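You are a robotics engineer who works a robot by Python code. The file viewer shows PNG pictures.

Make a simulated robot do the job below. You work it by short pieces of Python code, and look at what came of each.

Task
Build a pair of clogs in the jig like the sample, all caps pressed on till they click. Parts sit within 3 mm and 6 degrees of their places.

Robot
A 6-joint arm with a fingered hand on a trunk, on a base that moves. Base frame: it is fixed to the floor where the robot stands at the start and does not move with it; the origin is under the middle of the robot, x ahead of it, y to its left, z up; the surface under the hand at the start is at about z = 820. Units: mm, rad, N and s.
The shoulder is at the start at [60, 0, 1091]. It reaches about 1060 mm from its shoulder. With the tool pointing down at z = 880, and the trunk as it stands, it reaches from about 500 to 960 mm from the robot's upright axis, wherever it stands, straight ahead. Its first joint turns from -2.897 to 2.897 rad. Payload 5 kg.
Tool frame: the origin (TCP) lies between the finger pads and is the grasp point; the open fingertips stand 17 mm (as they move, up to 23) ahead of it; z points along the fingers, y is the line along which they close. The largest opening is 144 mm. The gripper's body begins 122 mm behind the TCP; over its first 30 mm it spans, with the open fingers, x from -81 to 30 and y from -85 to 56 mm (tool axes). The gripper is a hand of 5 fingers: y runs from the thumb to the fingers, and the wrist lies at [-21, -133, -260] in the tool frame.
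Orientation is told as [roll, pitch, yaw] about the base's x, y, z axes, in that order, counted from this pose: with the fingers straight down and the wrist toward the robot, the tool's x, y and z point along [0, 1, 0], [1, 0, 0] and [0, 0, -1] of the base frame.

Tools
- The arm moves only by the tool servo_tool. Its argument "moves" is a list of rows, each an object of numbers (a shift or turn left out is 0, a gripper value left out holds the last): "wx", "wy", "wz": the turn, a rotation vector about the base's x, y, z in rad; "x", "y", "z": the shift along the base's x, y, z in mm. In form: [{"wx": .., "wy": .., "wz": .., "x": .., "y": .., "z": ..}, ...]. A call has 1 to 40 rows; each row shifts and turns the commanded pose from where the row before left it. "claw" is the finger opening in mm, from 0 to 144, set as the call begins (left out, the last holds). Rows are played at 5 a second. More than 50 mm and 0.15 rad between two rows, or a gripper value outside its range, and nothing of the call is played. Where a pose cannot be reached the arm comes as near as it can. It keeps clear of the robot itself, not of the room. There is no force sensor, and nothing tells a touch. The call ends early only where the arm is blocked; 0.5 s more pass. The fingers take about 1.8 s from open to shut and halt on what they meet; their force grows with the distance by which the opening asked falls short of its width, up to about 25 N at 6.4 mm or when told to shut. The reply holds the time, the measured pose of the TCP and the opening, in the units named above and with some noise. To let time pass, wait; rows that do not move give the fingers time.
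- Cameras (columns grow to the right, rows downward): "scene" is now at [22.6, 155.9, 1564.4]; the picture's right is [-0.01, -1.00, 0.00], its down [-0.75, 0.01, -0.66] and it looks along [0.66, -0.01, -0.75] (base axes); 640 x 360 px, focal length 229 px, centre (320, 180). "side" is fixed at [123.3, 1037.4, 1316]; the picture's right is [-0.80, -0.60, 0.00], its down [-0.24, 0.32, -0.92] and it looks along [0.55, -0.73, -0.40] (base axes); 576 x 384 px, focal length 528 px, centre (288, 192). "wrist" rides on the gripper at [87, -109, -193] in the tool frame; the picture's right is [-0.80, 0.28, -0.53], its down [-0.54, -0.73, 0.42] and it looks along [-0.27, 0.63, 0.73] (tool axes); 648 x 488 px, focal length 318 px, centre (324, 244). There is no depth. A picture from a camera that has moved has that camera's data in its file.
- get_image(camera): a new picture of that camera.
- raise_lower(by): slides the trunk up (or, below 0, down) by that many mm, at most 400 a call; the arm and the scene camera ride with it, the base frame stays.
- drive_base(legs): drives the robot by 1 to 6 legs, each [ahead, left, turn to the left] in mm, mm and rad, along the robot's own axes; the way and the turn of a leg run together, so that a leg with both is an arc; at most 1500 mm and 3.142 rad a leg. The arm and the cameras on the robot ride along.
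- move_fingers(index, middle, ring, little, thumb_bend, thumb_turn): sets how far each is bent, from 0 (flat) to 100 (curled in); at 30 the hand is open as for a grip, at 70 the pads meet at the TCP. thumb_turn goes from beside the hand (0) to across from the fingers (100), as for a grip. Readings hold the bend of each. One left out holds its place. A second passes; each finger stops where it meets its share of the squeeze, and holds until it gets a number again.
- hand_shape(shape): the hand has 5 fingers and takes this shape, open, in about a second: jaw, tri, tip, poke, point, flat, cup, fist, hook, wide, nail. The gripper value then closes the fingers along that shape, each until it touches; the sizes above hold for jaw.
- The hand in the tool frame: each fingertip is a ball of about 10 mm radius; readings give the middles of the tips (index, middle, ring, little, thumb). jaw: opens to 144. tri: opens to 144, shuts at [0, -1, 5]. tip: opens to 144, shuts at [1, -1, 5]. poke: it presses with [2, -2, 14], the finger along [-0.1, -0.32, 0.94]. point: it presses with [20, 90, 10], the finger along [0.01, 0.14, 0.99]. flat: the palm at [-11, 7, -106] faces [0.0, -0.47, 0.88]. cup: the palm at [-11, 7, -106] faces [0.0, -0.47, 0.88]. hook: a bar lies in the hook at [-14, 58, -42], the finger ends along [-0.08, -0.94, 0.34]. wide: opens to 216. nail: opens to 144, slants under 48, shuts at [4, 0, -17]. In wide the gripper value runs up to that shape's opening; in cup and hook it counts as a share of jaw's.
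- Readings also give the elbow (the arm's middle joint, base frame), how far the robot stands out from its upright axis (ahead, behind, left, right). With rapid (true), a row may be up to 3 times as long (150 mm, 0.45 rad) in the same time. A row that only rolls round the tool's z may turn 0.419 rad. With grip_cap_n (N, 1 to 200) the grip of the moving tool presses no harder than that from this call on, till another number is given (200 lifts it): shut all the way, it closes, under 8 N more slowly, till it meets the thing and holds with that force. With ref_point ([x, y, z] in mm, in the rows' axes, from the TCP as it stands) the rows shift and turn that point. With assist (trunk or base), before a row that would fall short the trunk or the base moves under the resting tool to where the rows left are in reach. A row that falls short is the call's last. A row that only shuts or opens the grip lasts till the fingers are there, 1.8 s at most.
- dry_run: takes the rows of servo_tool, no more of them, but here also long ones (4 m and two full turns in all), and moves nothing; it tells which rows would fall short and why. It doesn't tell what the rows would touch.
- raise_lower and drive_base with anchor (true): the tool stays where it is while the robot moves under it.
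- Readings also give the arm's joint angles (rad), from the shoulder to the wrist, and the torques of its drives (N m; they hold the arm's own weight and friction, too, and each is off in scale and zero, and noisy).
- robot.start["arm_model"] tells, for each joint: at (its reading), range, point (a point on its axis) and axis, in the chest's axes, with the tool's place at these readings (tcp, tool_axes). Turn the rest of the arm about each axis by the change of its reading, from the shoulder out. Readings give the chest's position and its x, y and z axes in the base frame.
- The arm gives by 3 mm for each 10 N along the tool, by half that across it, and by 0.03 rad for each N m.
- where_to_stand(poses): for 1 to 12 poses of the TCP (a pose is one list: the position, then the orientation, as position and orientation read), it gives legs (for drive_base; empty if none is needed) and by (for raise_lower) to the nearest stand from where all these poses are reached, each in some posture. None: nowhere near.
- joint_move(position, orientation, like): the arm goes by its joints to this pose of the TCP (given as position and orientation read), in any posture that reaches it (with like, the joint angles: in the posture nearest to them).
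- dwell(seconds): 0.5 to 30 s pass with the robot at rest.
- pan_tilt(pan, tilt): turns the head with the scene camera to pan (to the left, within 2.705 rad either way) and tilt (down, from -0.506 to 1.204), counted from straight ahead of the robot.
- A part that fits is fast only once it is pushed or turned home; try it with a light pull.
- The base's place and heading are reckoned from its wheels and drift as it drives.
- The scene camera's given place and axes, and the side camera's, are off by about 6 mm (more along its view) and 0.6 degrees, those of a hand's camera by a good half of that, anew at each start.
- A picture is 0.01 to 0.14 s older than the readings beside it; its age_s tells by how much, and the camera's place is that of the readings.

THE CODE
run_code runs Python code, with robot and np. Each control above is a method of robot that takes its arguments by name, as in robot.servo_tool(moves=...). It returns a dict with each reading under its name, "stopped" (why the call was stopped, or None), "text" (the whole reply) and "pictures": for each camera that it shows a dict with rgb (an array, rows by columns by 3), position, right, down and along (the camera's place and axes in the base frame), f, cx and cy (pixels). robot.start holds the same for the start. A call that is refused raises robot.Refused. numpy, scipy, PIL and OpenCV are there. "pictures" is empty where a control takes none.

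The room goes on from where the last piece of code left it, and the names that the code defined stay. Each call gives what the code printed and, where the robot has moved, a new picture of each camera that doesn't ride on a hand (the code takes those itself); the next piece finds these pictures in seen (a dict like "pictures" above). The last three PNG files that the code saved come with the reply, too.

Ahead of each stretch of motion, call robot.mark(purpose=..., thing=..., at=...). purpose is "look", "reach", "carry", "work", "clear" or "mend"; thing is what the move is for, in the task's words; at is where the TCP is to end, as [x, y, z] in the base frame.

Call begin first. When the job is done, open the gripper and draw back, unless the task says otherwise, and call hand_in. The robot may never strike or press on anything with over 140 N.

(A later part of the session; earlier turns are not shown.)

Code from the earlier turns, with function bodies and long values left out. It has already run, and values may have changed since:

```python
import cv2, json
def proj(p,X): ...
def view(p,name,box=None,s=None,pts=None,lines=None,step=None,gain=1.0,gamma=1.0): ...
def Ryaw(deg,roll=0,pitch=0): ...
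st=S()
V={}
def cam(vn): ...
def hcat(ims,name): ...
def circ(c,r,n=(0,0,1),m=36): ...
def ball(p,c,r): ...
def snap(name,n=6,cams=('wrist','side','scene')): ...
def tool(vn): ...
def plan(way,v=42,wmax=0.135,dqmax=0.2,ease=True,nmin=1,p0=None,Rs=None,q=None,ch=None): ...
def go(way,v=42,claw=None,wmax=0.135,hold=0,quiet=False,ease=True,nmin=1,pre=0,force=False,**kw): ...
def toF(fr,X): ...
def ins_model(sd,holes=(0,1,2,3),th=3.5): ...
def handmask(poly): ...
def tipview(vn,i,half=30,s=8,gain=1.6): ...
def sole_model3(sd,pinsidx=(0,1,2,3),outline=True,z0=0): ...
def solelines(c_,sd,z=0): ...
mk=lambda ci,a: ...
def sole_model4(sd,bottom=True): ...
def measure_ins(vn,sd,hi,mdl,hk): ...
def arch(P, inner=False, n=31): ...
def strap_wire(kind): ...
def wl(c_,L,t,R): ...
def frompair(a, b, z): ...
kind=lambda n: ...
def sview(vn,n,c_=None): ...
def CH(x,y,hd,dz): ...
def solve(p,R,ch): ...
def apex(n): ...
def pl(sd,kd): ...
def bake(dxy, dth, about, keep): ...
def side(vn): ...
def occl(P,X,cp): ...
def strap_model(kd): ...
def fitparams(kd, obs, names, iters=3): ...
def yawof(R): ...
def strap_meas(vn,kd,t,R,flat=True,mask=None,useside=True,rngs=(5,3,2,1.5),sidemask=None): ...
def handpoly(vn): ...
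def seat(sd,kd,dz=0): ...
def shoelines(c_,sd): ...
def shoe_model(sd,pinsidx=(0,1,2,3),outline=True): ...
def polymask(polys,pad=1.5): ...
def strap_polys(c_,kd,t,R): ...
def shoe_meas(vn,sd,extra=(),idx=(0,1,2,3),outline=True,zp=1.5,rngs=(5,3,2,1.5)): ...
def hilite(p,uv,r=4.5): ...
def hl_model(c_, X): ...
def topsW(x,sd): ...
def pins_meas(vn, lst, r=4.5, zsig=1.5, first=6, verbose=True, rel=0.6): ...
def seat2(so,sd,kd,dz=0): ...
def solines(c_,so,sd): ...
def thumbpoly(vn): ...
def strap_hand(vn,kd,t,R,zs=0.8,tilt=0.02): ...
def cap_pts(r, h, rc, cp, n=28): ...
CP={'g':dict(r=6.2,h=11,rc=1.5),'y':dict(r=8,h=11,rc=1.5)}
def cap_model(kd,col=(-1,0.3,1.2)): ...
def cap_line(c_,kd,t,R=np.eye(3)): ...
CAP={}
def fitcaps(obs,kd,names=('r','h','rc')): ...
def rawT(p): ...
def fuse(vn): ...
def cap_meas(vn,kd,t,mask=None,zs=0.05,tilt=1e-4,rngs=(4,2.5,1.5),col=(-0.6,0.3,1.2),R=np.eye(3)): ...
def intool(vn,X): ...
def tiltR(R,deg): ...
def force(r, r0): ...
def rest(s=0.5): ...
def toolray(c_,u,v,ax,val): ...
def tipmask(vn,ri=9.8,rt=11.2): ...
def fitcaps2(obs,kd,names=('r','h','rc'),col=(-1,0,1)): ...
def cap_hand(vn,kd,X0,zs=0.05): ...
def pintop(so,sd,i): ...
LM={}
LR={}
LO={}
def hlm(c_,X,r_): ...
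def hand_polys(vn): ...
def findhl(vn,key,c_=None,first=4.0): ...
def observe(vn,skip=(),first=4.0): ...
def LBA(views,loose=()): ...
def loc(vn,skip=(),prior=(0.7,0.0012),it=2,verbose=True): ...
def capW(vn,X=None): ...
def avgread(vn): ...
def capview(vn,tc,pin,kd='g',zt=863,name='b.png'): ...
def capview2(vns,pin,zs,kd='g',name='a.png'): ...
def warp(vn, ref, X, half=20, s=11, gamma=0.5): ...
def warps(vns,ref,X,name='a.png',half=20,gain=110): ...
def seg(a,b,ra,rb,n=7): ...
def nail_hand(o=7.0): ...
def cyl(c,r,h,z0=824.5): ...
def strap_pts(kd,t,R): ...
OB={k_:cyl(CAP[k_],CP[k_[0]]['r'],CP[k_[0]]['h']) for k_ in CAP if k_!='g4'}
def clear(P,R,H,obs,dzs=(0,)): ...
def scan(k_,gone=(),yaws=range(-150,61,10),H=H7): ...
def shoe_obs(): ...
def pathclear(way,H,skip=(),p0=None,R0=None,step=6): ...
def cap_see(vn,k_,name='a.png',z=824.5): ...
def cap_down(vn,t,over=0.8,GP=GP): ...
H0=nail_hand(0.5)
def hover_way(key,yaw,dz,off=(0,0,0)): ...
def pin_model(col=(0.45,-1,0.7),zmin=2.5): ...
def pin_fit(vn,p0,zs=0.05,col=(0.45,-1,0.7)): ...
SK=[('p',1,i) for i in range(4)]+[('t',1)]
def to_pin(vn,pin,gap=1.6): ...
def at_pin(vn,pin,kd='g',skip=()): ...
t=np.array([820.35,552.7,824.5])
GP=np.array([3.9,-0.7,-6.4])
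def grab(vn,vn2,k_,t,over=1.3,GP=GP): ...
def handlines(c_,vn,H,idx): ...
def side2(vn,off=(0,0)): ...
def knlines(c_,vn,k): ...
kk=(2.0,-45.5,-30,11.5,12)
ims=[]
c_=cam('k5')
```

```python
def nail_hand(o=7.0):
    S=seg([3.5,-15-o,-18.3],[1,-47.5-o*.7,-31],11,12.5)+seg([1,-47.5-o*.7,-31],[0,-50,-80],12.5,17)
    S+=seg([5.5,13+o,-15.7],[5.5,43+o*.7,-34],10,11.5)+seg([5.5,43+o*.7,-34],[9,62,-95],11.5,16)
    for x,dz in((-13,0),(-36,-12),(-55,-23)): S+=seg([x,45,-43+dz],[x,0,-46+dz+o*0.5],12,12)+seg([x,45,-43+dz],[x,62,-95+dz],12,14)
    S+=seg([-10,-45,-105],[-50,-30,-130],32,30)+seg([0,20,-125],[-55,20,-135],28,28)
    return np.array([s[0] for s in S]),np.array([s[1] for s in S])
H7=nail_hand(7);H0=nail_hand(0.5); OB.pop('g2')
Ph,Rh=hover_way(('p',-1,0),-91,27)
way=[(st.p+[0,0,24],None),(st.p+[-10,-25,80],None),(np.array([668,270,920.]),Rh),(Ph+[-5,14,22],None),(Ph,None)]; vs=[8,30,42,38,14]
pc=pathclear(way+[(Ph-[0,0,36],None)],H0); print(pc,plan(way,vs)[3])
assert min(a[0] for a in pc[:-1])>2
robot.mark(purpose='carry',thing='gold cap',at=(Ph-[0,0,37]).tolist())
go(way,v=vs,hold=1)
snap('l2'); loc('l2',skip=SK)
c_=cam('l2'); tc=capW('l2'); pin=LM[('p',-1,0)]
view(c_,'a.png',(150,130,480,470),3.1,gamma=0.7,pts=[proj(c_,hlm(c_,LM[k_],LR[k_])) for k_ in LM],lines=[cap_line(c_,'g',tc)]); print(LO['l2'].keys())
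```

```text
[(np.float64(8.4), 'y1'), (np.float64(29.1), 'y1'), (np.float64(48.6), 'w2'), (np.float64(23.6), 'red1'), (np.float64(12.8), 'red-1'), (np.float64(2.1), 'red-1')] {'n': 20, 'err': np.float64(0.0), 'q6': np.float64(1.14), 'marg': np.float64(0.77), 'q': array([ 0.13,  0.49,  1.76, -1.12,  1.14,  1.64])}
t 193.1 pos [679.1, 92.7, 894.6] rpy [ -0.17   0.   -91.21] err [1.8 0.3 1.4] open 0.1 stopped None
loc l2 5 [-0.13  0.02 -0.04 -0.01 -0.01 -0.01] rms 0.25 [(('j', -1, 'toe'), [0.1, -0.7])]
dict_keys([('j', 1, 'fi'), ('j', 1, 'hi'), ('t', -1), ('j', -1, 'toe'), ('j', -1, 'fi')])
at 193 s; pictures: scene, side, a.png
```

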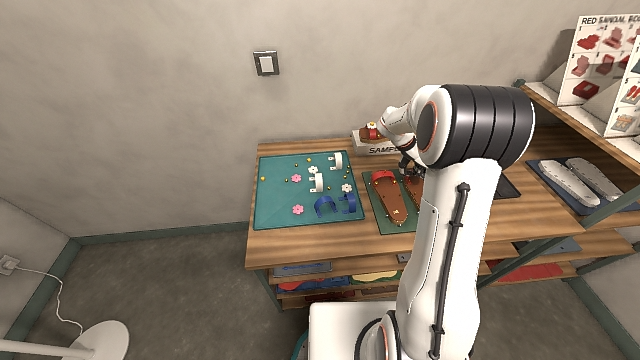

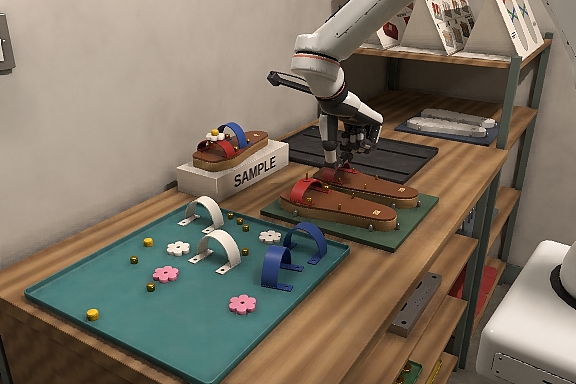

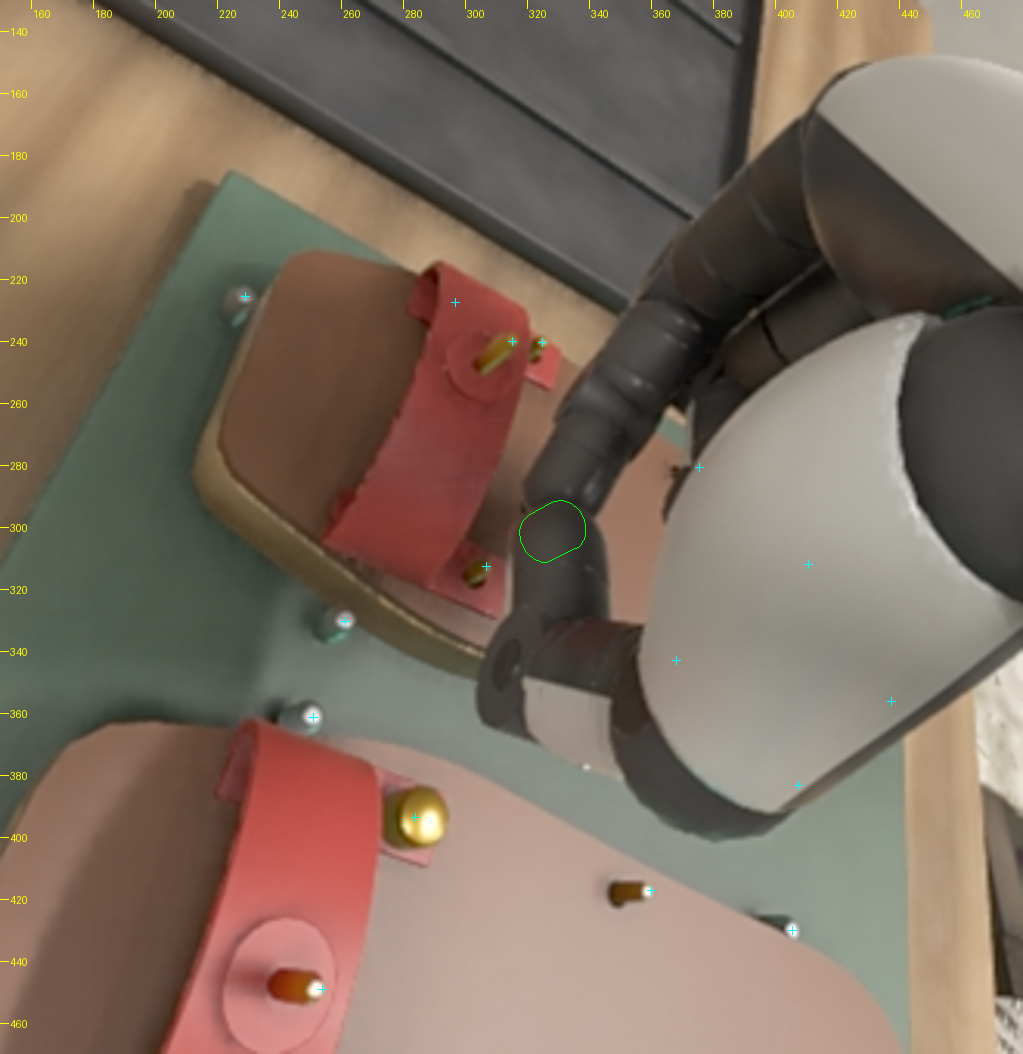

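```python
hcat([view(side(v_),None,(110,230,170,290),11,gamma=0.8) for v_ in('k9','l2')],'b.png')
Rg=Ryaw(-68); Pg=CAP['g2']-Rg@GP
way=[(st.p+[-5,14,22],None),(np.array([672,270,920.]),None),(np.array([790,485,900.]),Rg),(Pg+[0,-4,50],Rg),(Pg+[0,0,24],Rg)]; vs=[25,42,42,35,18]
pc=pathclear(way,H7); print(pc, plan(way,vs)[3])
assert min(a[0] for a in pc)>2
robot.mark(purpose='mend',thing='gold cap',at=Pg.tolist())
go(way,v=vs,hold=1,claw=22,grip_cap_n=25)
snap('l3'); fuse('l3'); t=cap_see('l3','g2')
```

```text
[(np.float64(12.0), 'red-1'), (np.float64(22.2), 'red1'), (np.float64(45.5), 'red1'), (np.float64(46.8), 'y1'), (np.float64(26.3), 'y1')] {'n': 16, 'err': np.float64(0.0), 'q6': np.float64(1.15), 'marg': np.float64(0.78), 'q': array([-0.53,  1.1 ,  0.84, -1.14,  1.62,  1.43])}
t 197.6 pos [818.7, 551.6, 841.8] rpy [ -0.34  -0.29 -67.78] err [ 1.7  1.  -0.3] open 22.4 stopped None
fit [818.74 552.84 824.5 ] rpy [-0. -0. -0.] n 21 med px 0.25 sd [0.14 0.15 0.03 0.   0.   0.  ]
cap [818.74 552.84 824.5 ] in tool [ 2.73 -1.73 16.61] tool [816.94 550.3  841.13] cmd [817.   550.59 842.1 ]
at 198 s; pictures: scene, side, b.png, a.png
```

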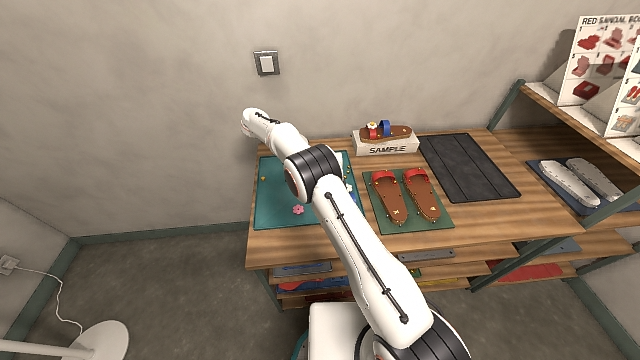

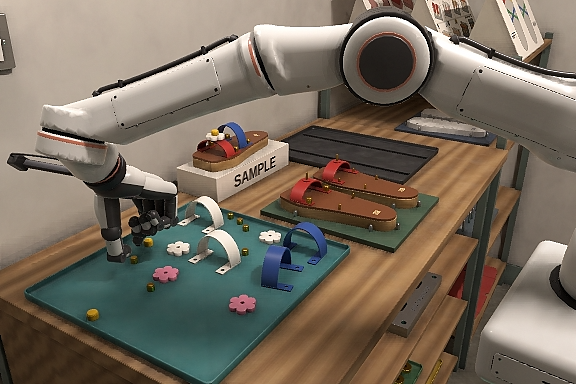

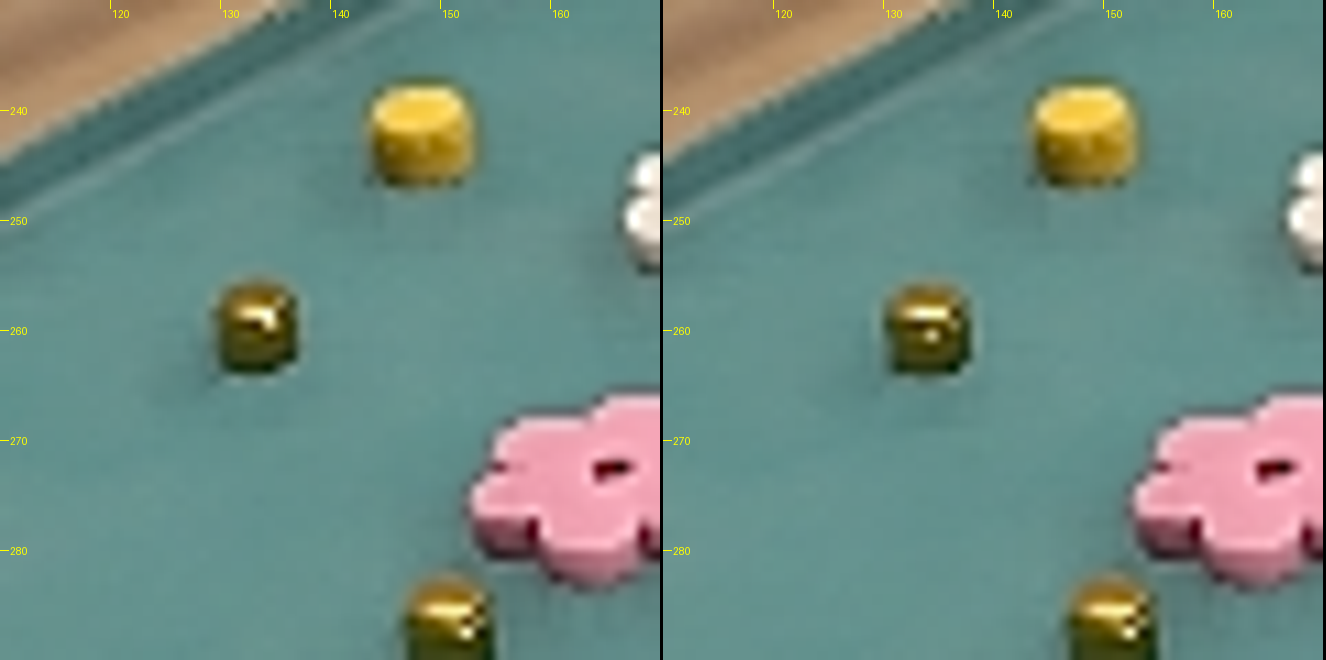

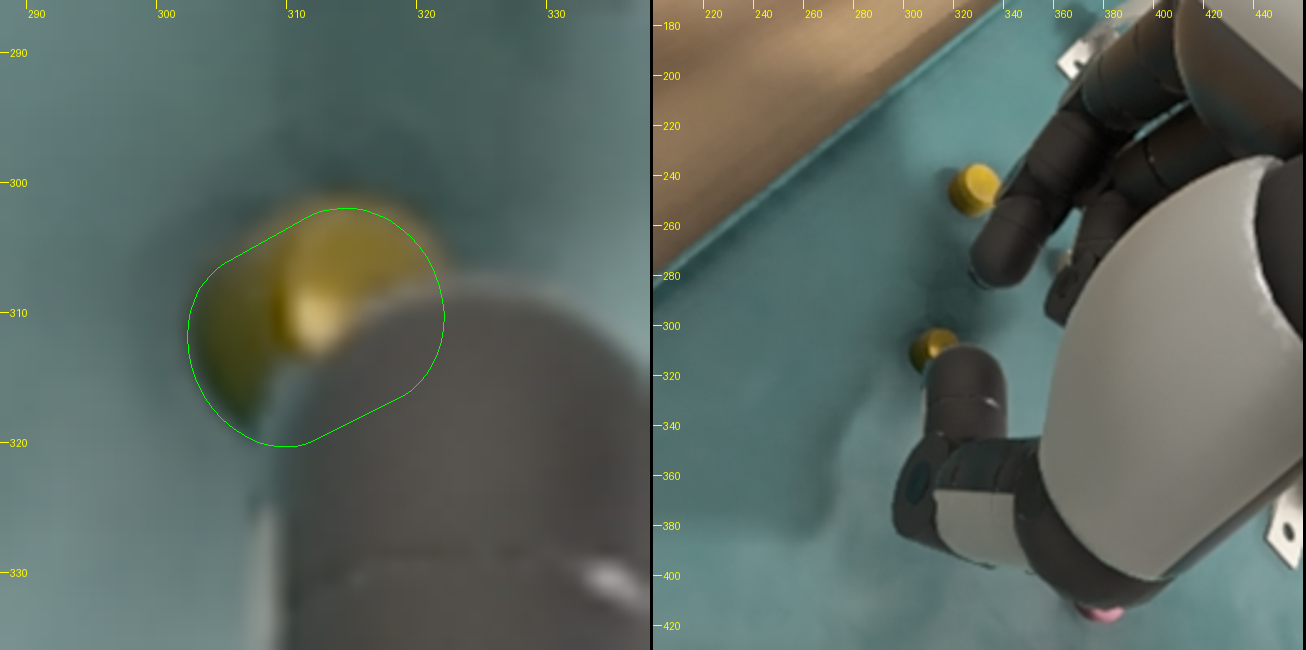

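```python
t=np.array([818.8,552.4,824.5]); CAP['g2']=t; GP=np.array([3.7,-0.9,-6.4])
def grab(vn,vn2,k_,t,over=2.8,GP=GP):
    cap_down(vn,t,over,GP); r=go([(st.p,None)],claw=0,grip_cap_n=5,hold=4)
    snap(vn2); fuse(vn2); rd=V[vn2]['read']; print(rd['fingertips'][0],rd['fingertips'][4],rd['opening'],'tool',tool(vn2)[0])
    z=824.5-tool(vn2)[0][2]; t2=cap_hand(vn2,k_[0],np.array([3.7,-0.7,-z])); X=intool(vn2,t2); print('in tool',X)
    c_=cam(vn2); hcat([view(c_,None,(300,270,350,320),13,gamma=0.5,lines=[cap_line(c_,k_[0],t2)]),view(c_,None,(200,170,460,430),2.5,gamma=0.8)],'a.png'); return X
def lift(vn,kd,X,h=24):
    r=go([(st.p+[0,0,h],None)],v=8,ease=False); snap(vn); fuse(vn); t2=cap_hand(vn,kd,X); X2=intool(vn,t2); print('after lift',X2,V[vn]['read']['opening'])
    c_=cam(vn); view(c_,'b.png',(300,270,350,320),13,gamma=0.5,lines=[cap_line(c_,kd,t2)]); return X2
Xc=grab('l3','l4','g2',t)
if V['l4']['read']['opening']>8.8:
    robot.mark(purpose='carry',thing='gold cap',at=(Ph-[0,0,37]).tolist()); Xc=lift('l5','g',Xc)
```

```text
t 199.0 pos [817.4, 549.9, 817.2] rpy [ -0.23  -0.34 -67.95] err [ 1.7 -0.5  0.9] open 23.0 stopped None
force (array([-1.16, -1.2 ,  4.61]), 3.802491681969416)
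t 201.0 pos [817.1, 550.0, 816.7] rpy [ -0.11  -0.23 -67.78] err [ 1.4 -0.4  0.4] open 9.3 stopped None
[5.0, 13.8, -17.1] [3.1, -15.5, -17.9] 9.3 tool [815.95 550.45 815.84]
fit [818.47 551.8  824.48] rpy [ 0. -0. -0.] n 13 med px 0.42 sd [0.17 0.24 0.03 0.   0.   0.  ]
in tool [ 2.81 -0.26 -8.65]
t 202.1 pos [816.0, 550.3, 840.5] rpy [ -0.23  -0.11 -67.78] err [ 0.3 -0.1  0.2] open 7.8 stopped None
fit [817.53 554.82 848.27] rpy [ 0. -0. -0.] n 11 med px 0.11 sd [0.1  0.32 0.02 0.   0.   0.  ]
after lift [ 3.41 -2.98 -8.67] 7.8
at 202 s; pictures: scene, side, a.png, b.png
```

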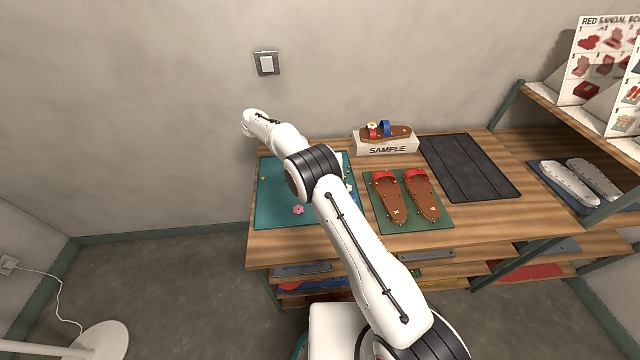

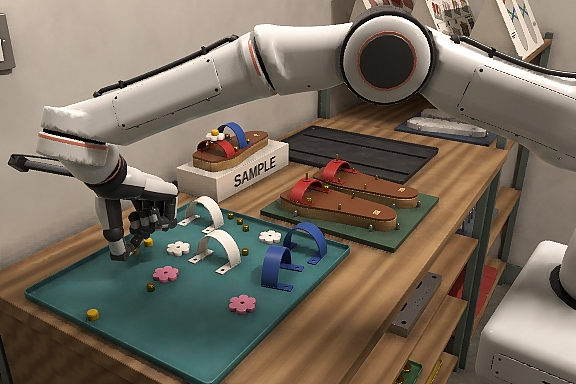

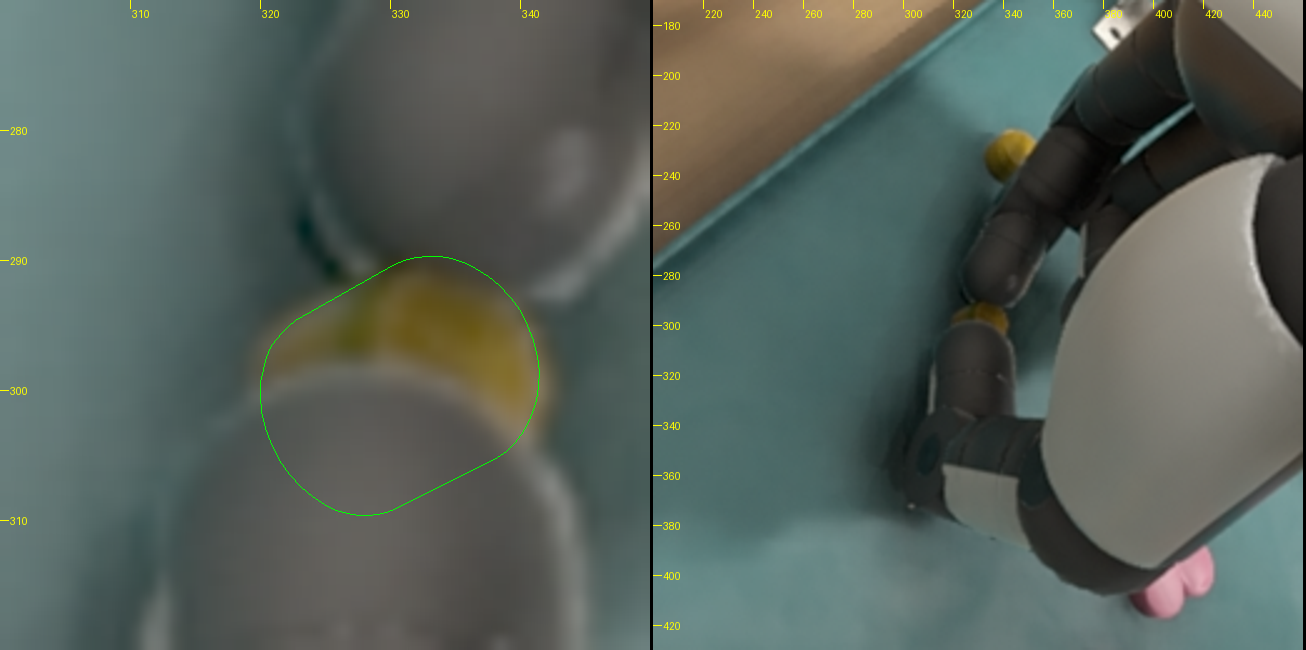

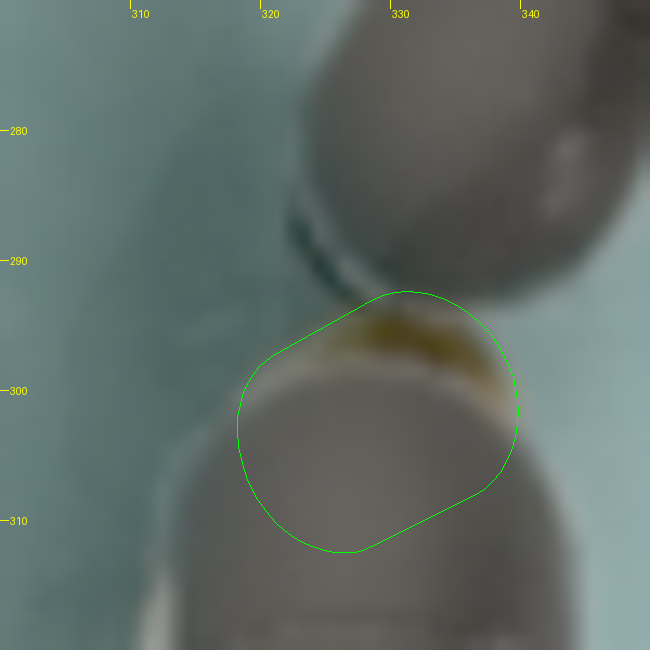

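```python
ims=[]
for vn,X in(('k2',[3,-0.1,-7.7]),('l4',[2.8,-0.3,-8.6]),('l5',[2.8,-0.3,-8.6])):
    sv=side2(vn,(0.3,0)); tc=capW(vn,np.array(X)); uv=proj(sv,tc+[0,0,6])
    ims.append(view(sv,None,(uv[0]-12,uv[1]-12,uv[0]+12,uv[1]+12),19,gamma=0.6,lines=[cap_line(sv,'g',tc)]))
    print(V[vn]['read']['fingertips'],V[vn]['read']['bend'])
hcat(ims,'a.png')
hcat([view(cam(v_),None,(305,275,350,320),10,gamma=0.6) for v_ in('k4','l4','l5')],'b.png')
```

```text
[[5.0, 13.8, -16.4], [-11.7, -4.1, -80.0], [-35.2, -8.0, -90.7], [-51.6, -9.2, -98.2], [2.3, -15.6, -17.5]] [74.0, 99.0, 100.0, 100.0, 53.0, 100.0]
[[5.0, 13.8, -17.1], [-12.3, -4.8, -80.5], [-34.5, -8.0, -90.6], [-52.2, -9.2, -96.6], [3.1, -15.5, -17.9]] [74.0, 99.0, 100.0, 100.0, 53.0, 100.0]
[[5.1, 12.2, -16.7], [-12.5, -4.6, -76.3], [-36.0, -8.2, -87.8], [-52.5, -10.2, -95.2], [3.1, -15.5, -17.9]] [74.0, 98.0, 99.0, 100.0, 53.0, 100.0]
at 202 s; pictures: a.png, b.png
```

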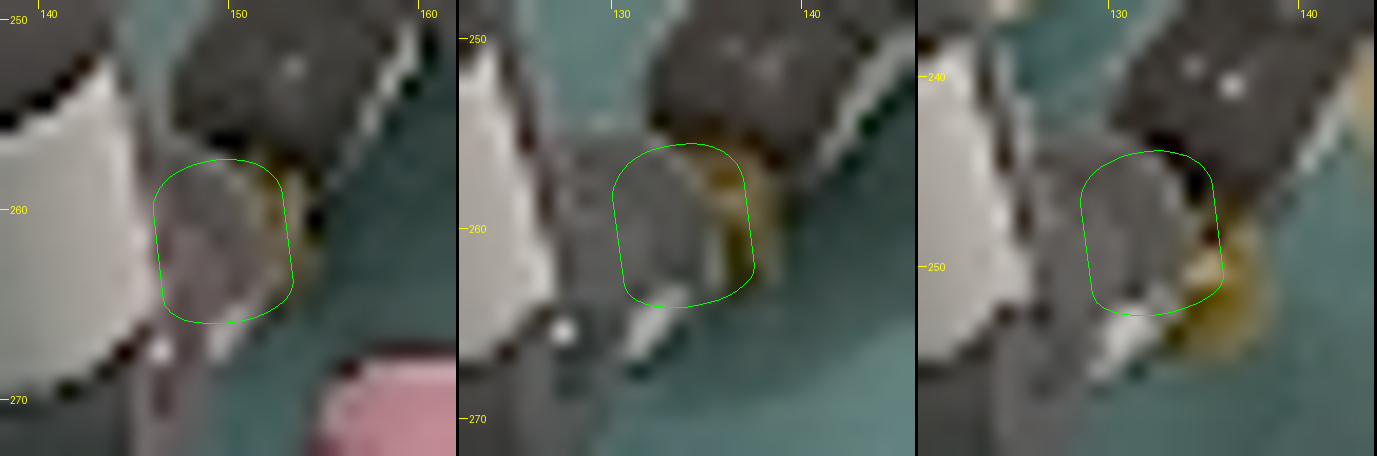

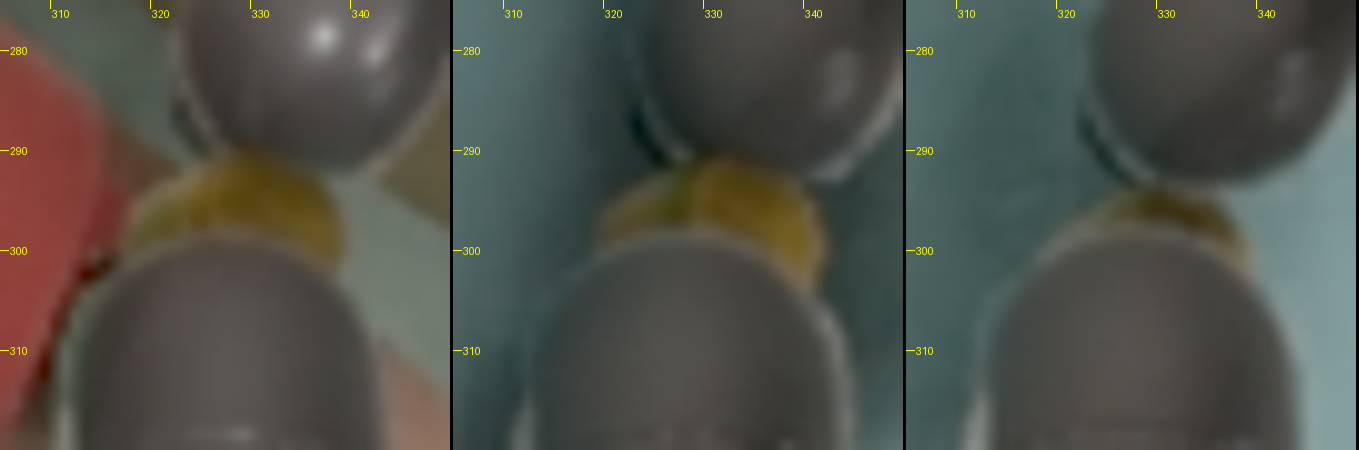

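```python
robot.mark(purpose='mend',thing='gold cap',at=(st.p-[0,0,24]).tolist())
dz=tool('l5')[0][2]-820.2; r0=st.last
r=go([(st.p-[0,0,dz-4],None),(st.p-[0,0,dz],None)],v=[8,3],ease=False); print(force(r,r0))
r=robot.servo_tool(moves=[dict(x=0.0)],claw=22,grip_cap_n=25); st.last=r; print(r['opening'])
snap('l6'); fuse('l6'); CAP['g2']=np.array([816.5,552,824.5]); t=cap_see('l6','g2')
```

```text
t 203.3 pos [817.5, 551.1, 822.1] rpy [ -0.23  -0.23 -67.78] err [1.8 0.7 1.2] open 7.4 stopped None
(array([1.51, 0.12, 0.52]), 1.2478696698090652)
21.9
fit [815.64 551.47 824.5 ] rpy [-0.  0. -0.] n 23 med px 0.1 sd [0.08 0.12 0.02 0.   0.   0.  ]
cap [815.64 551.47 824.5 ] in tool [-0.05 -0.97 -3.61] tool [816.04 550.56 820.9 ] cmd [815.73 550.42 820.86]
at 205 s; pictures: scene, side, a.png
```

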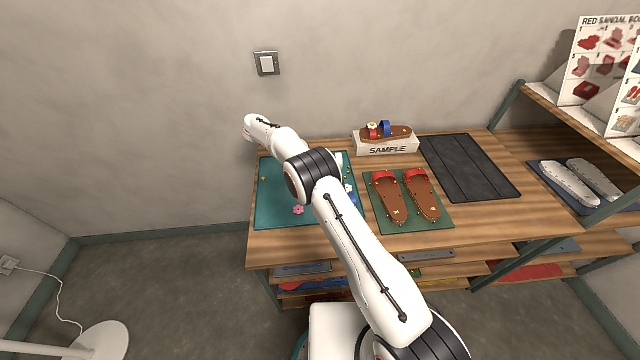

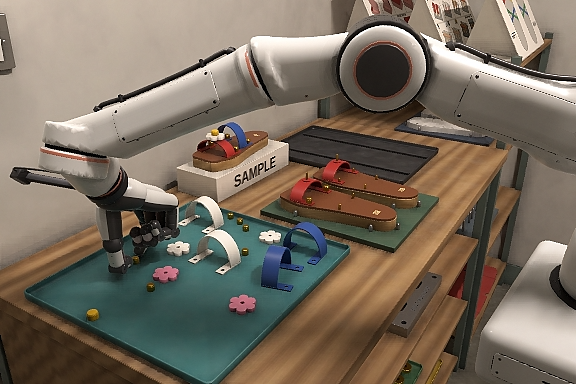

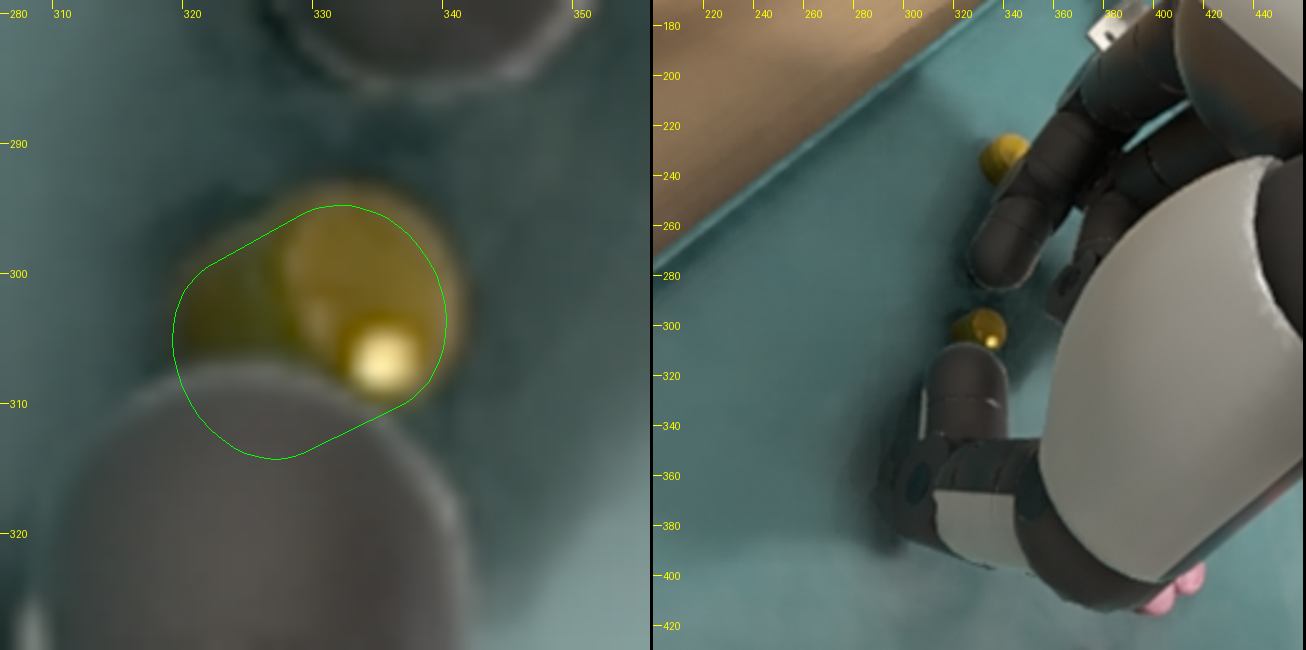

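```python
def centre(vn,t,X=(4.5,-0.8,-8.0),hold=1):
    T_,R_=tool(vn); d=t-(T_+R_@np.array(X)); r0=st.last
    if d[2]<-10: r=go([(st.p+[d[0],d[1],-8],None),(st.p+d+[0,0,3],None),(st.p+d,None)],v=[9,9,3],ease=False,hold=hold)
    else: r=go([(st.p+[d[0],d[1],d[2]*.4],None),(st.p+d,None)],v=3,ease=False,hold=hold)
    print('force',force(r,r0))
centre('l6',t); CAP['g2']=t
snap('l7'); fuse('l7'); t=cap_see('l7','g2'); print(V['l7']['read']['fingertips'])
```

```text
t 206.2 pos [812.7, 549.9, 817.8] rpy [ -0.11  -0.23 -67.9 ] err [1.3 1.1 1.3] open 22.6 stopped None
force (array([0.09, 0.51, 3.09]), 3.249338365432558)
fit [816.53 552.91 824.5 ] rpy [-0.  0. -0.] n 26 med px 0.3 sd [0.1  0.14 0.03 0.   0.   0.  ]
cap [816.53 552.91 824.5 ] in tool [ 5.28 -2.54 -7.67] tool [812.6  548.52 816.85] cmd [811.44 548.84 816.49]
[[3.9, 20.6, -15.6], [-12.2, -4.6, -67.1], [-35.1, -10.7, -79.3], [-51.4, -11.8, -88.2], [3.0, -23.9, -18.0]]
at 206 s; pictures: scene, side, a.png
```

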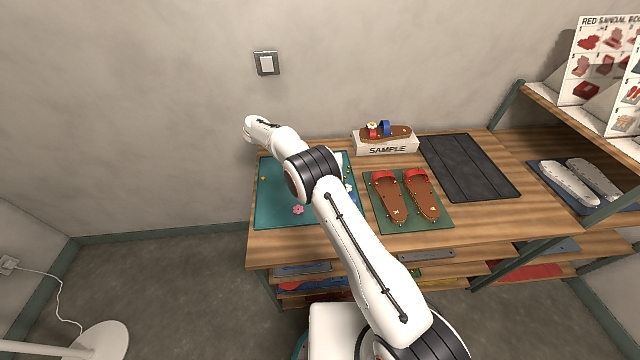

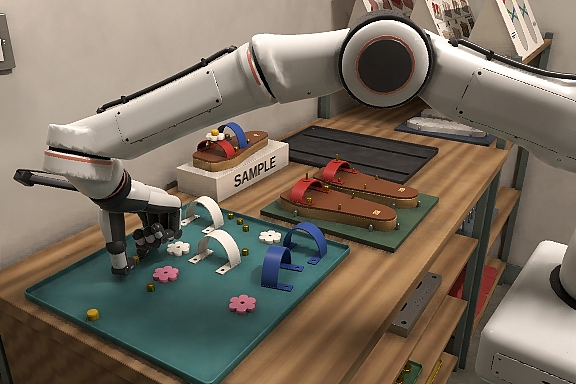

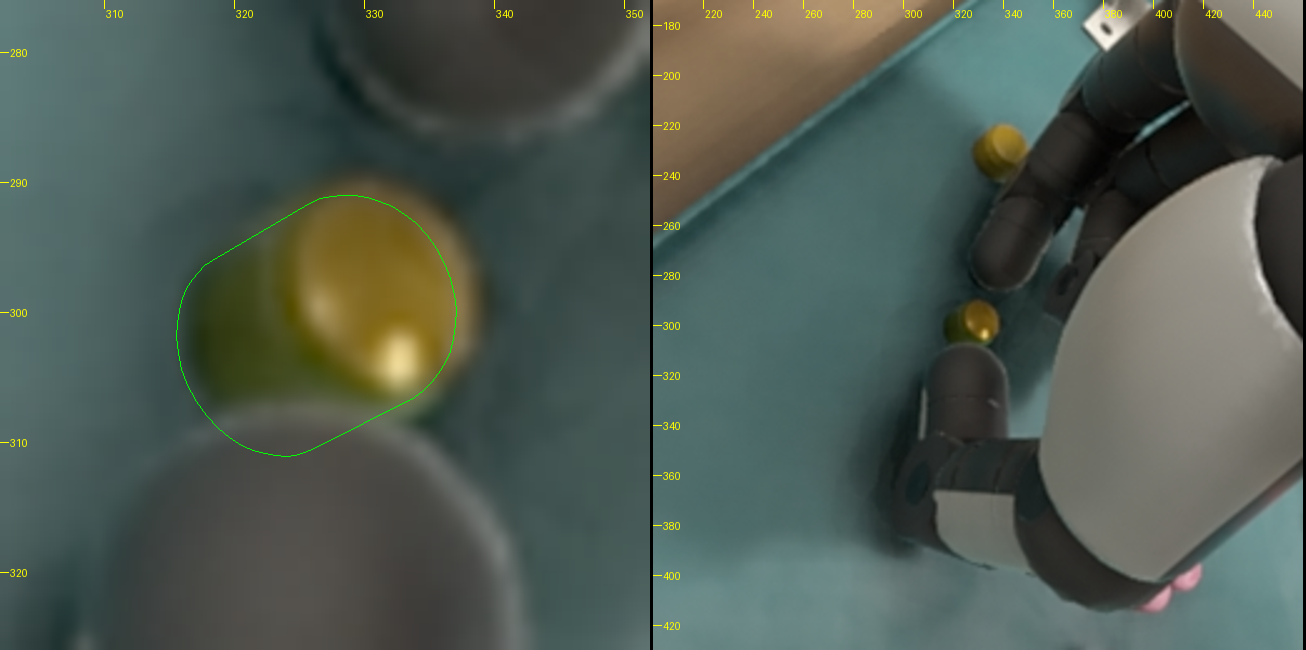

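```python
def shut(vn2,kd,cap=5):
    r=go([(st.p,None)],claw=0,grip_cap_n=cap,hold=4)
    snap(vn2); fuse(vn2); rd=V[vn2]['read']; print(rd['fingertips'][0],rd['fingertips'][4],rd['opening'],'tool',tool(vn2)[0])
    z=824.5-tool(vn2)[0][2]; t2=cap_hand(vn2,kd,np.array([4.2,-0.7,-z])); X=intool(vn2,t2); print('in tool',X); return X
def gripview(vns,Xs,kd='g'):
    ims=[];im2=[]
    for vn,X in zip(vns,Xs):
        tc=capW(vn,X); c_=cam(vn); ims.append(view(c_,None,(305,275,350,320),12,gamma=0.6,lines=[cap_line(c_,kd,tc)]))
        sv=side2(vn,(0.9,0)); uv=proj(sv,tc+[0,0,6]); im2.append(view(sv,None,(uv[0]-12,uv[1]-12,uv[0]+12,uv[1]+12),19,gamma=0.6,lines=[cap_line(sv,kd,tc)]))
    hcat(ims,'a.png'); hcat(im2,'b.png')
X1=shut('l8','g')
robot.mark(purpose='carry',thing='gold cap',at=(Ph-[0,0,37]).tolist()); Xc=lift('l9','g',X1)
gripview(['l8','l9'],[X1,X1])
```

```text
t 208.3 pos [812.5, 550.1, 817.3] rpy [ -0.17  -0.23 -67.9 ] err [1.1 1.3 0.8] open 9.0 stopped None
[5.4, 12.7, -16.0] [3.8, -15.9, -17.6] 9.0 tool [812.4  548.74 816.32]
fit [816.83 551.68 824.49] rpy [ 0. -0. -0.] n 12 med px 0.15 sd [0.11 0.3  0.03 0.   0.   0.  ]
in tool [ 5.2  -1.01 -8.18]
t 209.4 pos [812.3, 548.2, 839.8] rpy [ -0.34  -0.29 -67.95] err [ 0.9 -0.6 -0.7] open 8.4 stopped None
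fit [815.31 552.06 846.7 ] rpy [-0.  0.  0.] n 12 med px 0.14 sd [0.11 0.24 0.03 0.   0.   0.  ]
after lift [ 5.48 -1.99 -8.18] 8.4
at 209 s; pictures: scene, side, a.png, b.png
```

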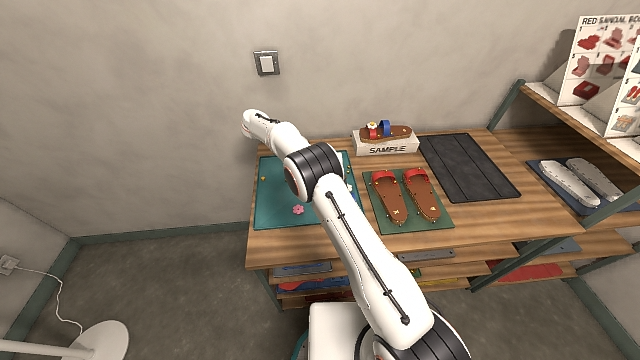

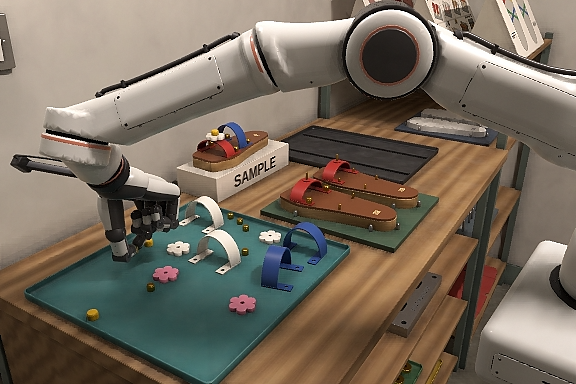

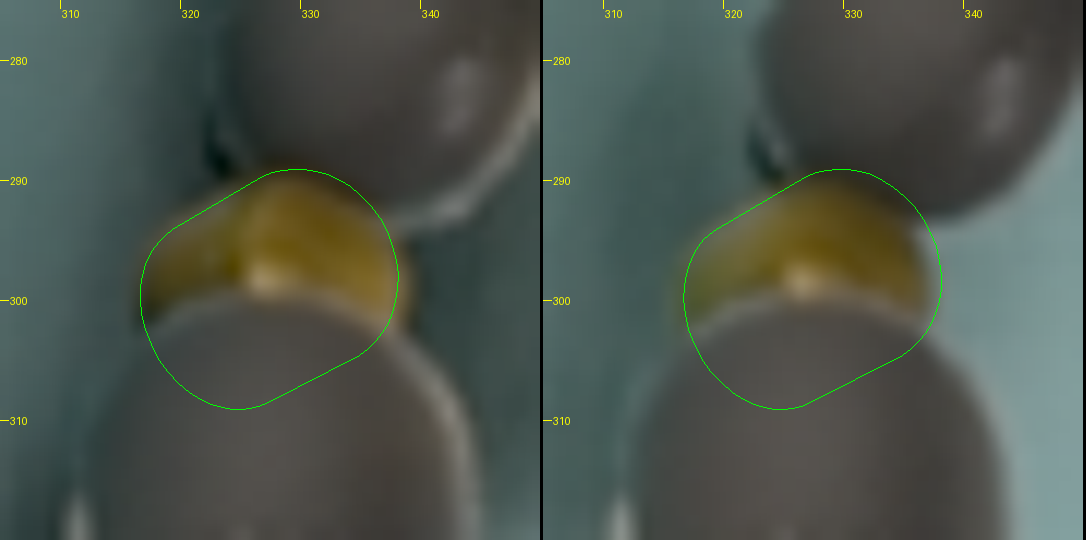

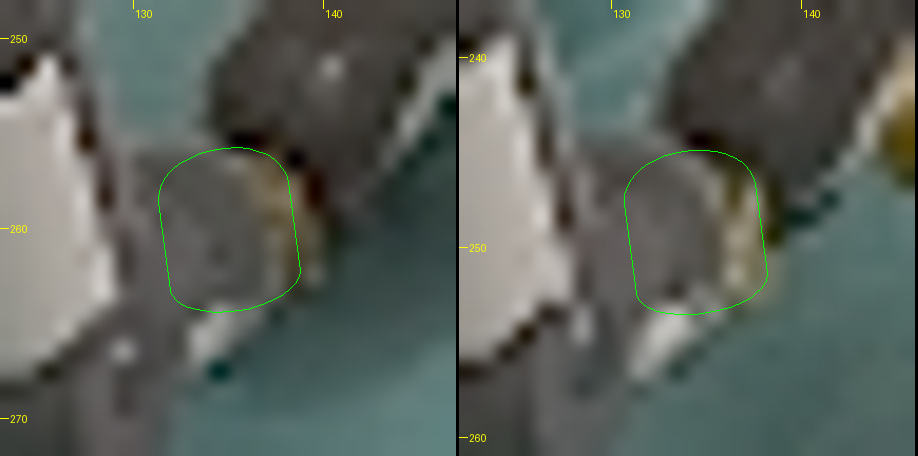

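```python
Xc=np.array([5.0,-1.3,-7.4])
pin=LM[('p',-1,0)].copy(); pf=pin_fit('l2',pin-[0,0,8]); print('pin in l2',pf-pin)
Ph,Rh=hover_way(('p',-1,0),-91,26)
way=[(st.p+[-10,-25,56],None),(np.array([668,270,920.]),Rh),(Ph+[-5,14,22],None),(Ph,None)]; vs=[25,42,38,14]
pc=pathclear(way+[(Ph-[0,0,35],None)],H0); print(pc,plan(way,vs)[3])
go(way,v=vs,hold=1)
def at_hover(vn,pin,kd='g',skip=(),col=(0.45,-1,0.7)):
    snap(vn); loc(vn,skip=skip); c_=cam(vn); tc=capW(vn); t2=cap_hand(vn,kd,Xc); print('cap in tool',intool(vn,t2),'open',V[vn]['read']['opening'])
    pf=pin_fit(vn,pin-[0,0,8],col=col); print('pin fit - map',pf+[0,0,8]-pin,'cap-pin',tc-pin-[0,0,2])
    uv=proj(c_,pin); a=view(c_,None,(uv[0]-15,uv[1]-15,uv[0]+15,uv[1]+15),15,gamma=0.6,lines=[cap_line(c_,'pin',pin-[0,0,8])],pts=[proj(c_,pf+[0,0,8])])
    b=view(c_,None,(305,275,350,320),10,gamma=0.6,lines=[cap_line(c_,kd,tc)])
    c=view(c_,None,(200,170,460,430),1.8,gamma=0.8,pts=[LO[vn][k_] for k_ in LO[vn]]); hcat([a,b,c],'a.png'); return pf+[0,0,8]
pf=at_hover('m0',pin,skip=SK)
```

```text
fit [681.44  94.25 862.94] rpy [-0. -0.  0.] n 22 med px 0.15 sd [0.14 0.11 0.02 0.   0.   0.  ]
pin in l2 [ 0.84  0.52 -8.  ]
[(np.float64(28.3), 'y1'), (np.float64(46.3), 'w2'), (np.float64(23.7), 'red1'), (np.float64(12.5), 'red-1'), (np.float64(2.2), 'red-1')] {'n': 17, 'err': np.float64(0.0), 'q6': np.float64(1.14), 'marg': np.float64(0.77), 'q': array([ 0.13,  0.49,  1.77, -1.12,  1.14,  1.65])}
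t 213.9 pos [675.7, 92.1, 892.6] rpy [ -0.23  -0.29 -90.99] err [ 0.1 -0.4  1.1] open 8.5 stopped None
loc m0 6 [-0.26  0.78  0.15  0.   -0.03 -0.08] rms 0.4 [(('t', -1), [1.0, 0.7])]
fit [680.51  94.9  898.69] rpy [0. 0. 0.] n 9 med px 0.09 sd [0.14 0.29 0.03 0.   0.   0.  ]
cap in tool [ 5.77 -2.   -7.41] open 8.5
fit [680.62  93.82 862.94] rpy [-0. -0.  0.] n 22 med px 0.18 sd [0.13 0.14 0.02 0.   0.   0.  ]
pin fit - map [ 0.01  0.09 -0.  ] cap-pin [-0.88  0.48 25.75]
at 214 s; pictures: scene, side, a.png
```

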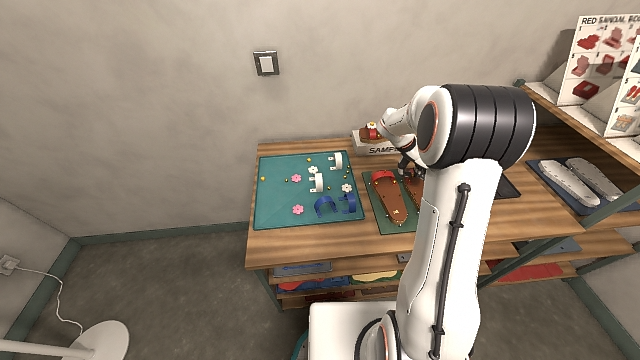

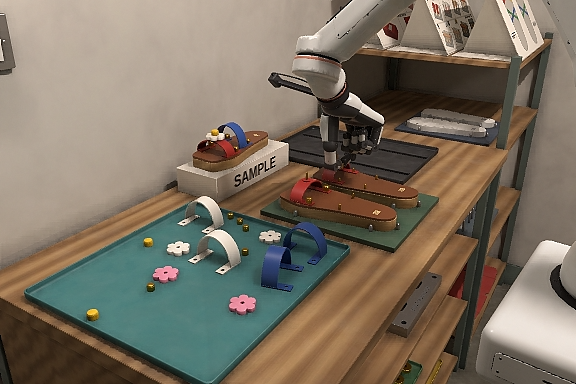

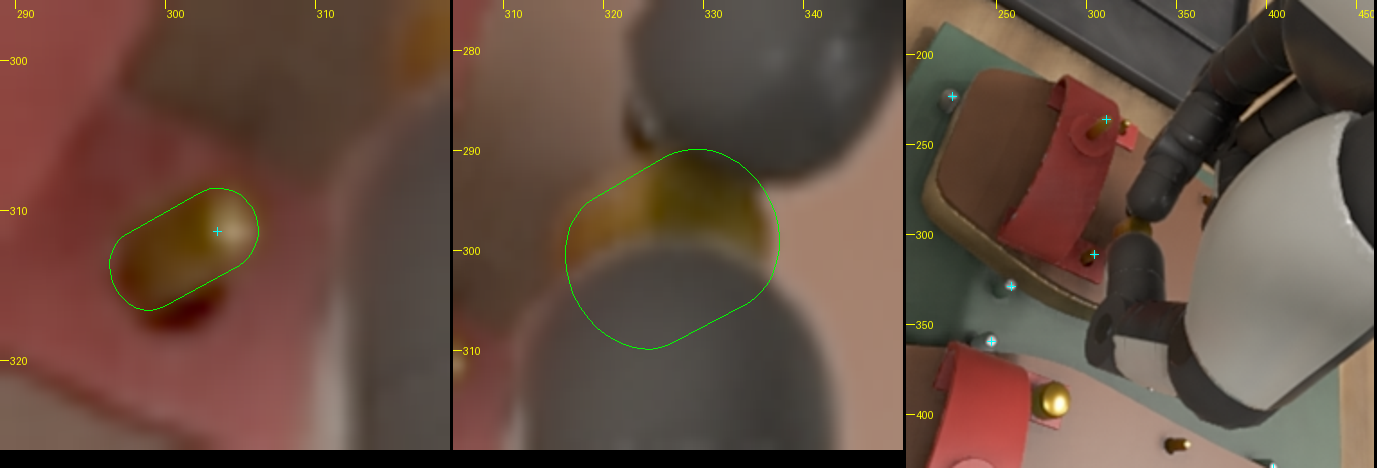

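```python
Xc=np.array([5.3,-1.6,-6.9]); SK=[('p',1,i) for i in range(4)]+['t']
loc('m0',skip=SK); print(LO['m0'].keys()); pf=pin_fit('m0',pin-[0,0,8])+[0,0,8]; print(pf-pin)
pin=(pin+pf)/2
to_pin('m0',pin); tc=at_pin('m1',pin,skip=SK+[('p',-1,0)])
```

```text
loc m0 6 [-0.2   0.42 -0.28  0.01  0.01 -0.04] rms 0.34 [(('j', 1, 'hi'), [0.1, 0.7])]
dict_keys([('j', 1, 'toe'), ('j', 1, 'fi'), ('j', 1, 'hi'), ('p', -1, 0), ('j', -1, 'toe'), ('j', -1, 'fi')])
fit [680.76  93.66 862.94] rpy [-0. -0.  0.] n 22 med px 0.19 sd [0.13 0.14 0.02 0.   0.   0.  ]
[ 0.16 -0.06 -0.  ]
t 215.0 pos [675.4, 92.0, 867.7] rpy [ -0.34  -0.17 -90.99] err [-0.8 -0.1 -0.6] open 8.5 stopped None
loc m1 4 [ 0.1  -0.08  0.21 -0.    0.01 -0.01] rms 0.35 [(('j', 1, 'fi'), [-0.6, -0.6])]
fit [680.13  92.9  873.55] rpy [0. 0. 0.] n 9 med px 0.25 sd [0.16 0.46 0.02 0.   0.   0.  ]
cap-pin [-0.18 -0.27  0.61] seen [-0.55 -0.8   0.61] open 8.5
at 215 s; pictures: scene, side, a.png
```

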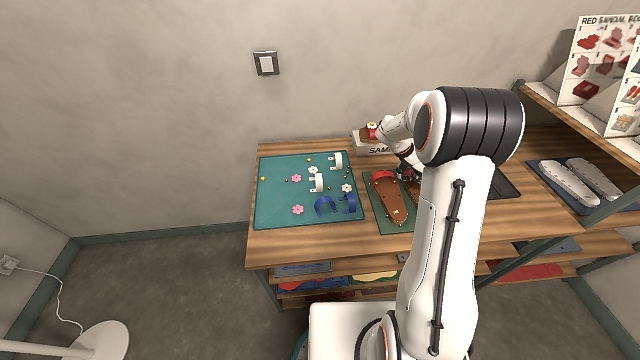

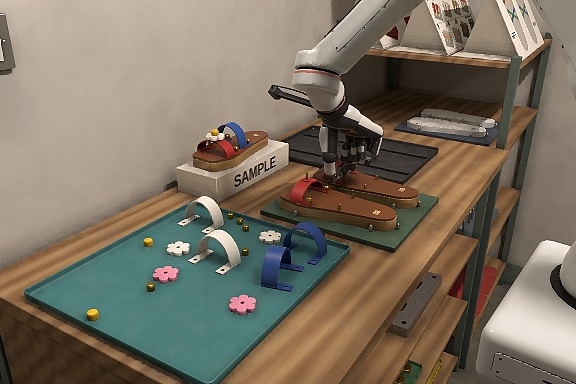

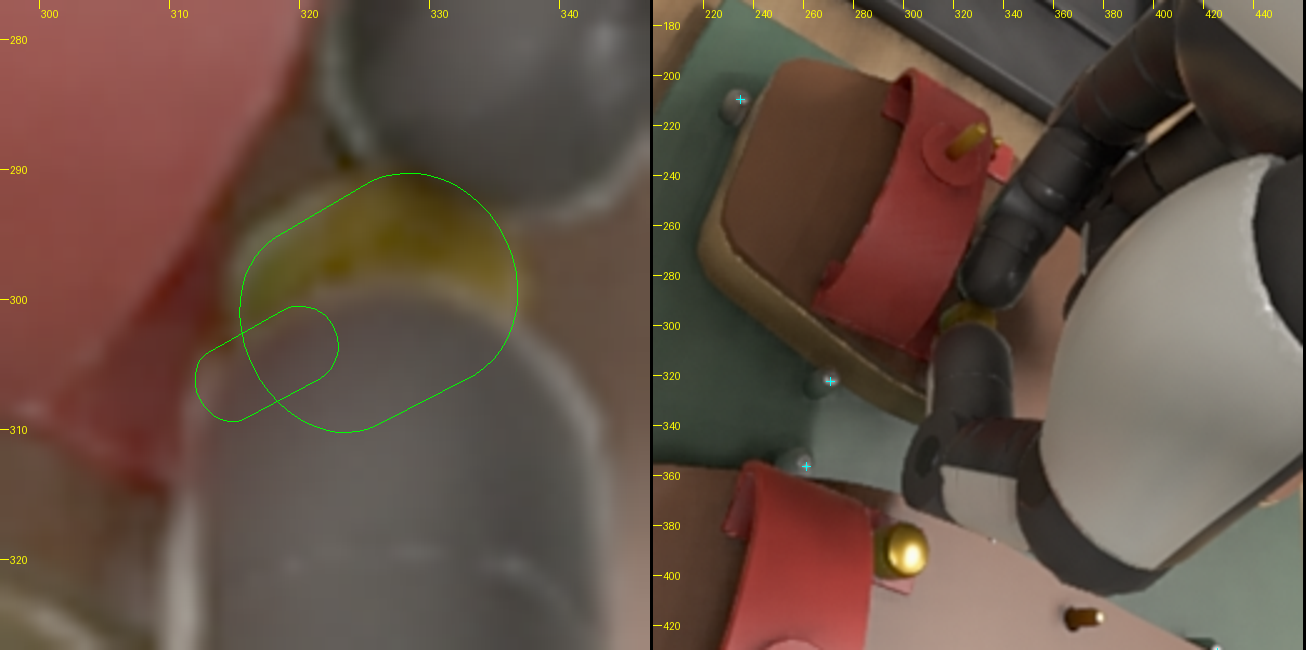

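```python
r0=st.last
robot.mark(purpose='work',thing='gold cap',at=(st.p-[0,0,10.5]).tolist())
r=go([(st.p+[0.2,0.4,-1],None),(st.p+[0.2,0.4,-7.0],None)],v=[1,2.7],ease=False,hold=1); print('force',force(r,r0), r['fingertips'][0],r['fingertips'][4])
tc=at_pin('m2',pin,skip=SK+[('p',-1,0)])
```

```text
t 216.1 pos [676.0, 92.7, 860.4] rpy [ -0.23  -0.29 -90.87] err [-0.4  0.2 -0.9] open 7.8 stopped None
force (array([0.01, 0.05, 1.7 ]), 1.7014217745689886) [5.4, 12.7, -16.0] [3.8, -15.4, -17.9]
loc m2 4 [ 0.21 -0.17  0.91 -0.03 -0.03 -0.07] rms 0.42 [(('j', -1, 'fi'), [0.8, -0.1])]
fit [681.74  93.79 867.46] rpy [0. 0. 0.] n 3 med px 0.32 sd [0.9  1.28 0.03 0.   0.   0.  ]
cap-pin [ 0.78  0.28 -5.48] seen [ 1.05  0.1  -5.48] open 7.8
at 216 s; pictures: scene, side, a.png
```

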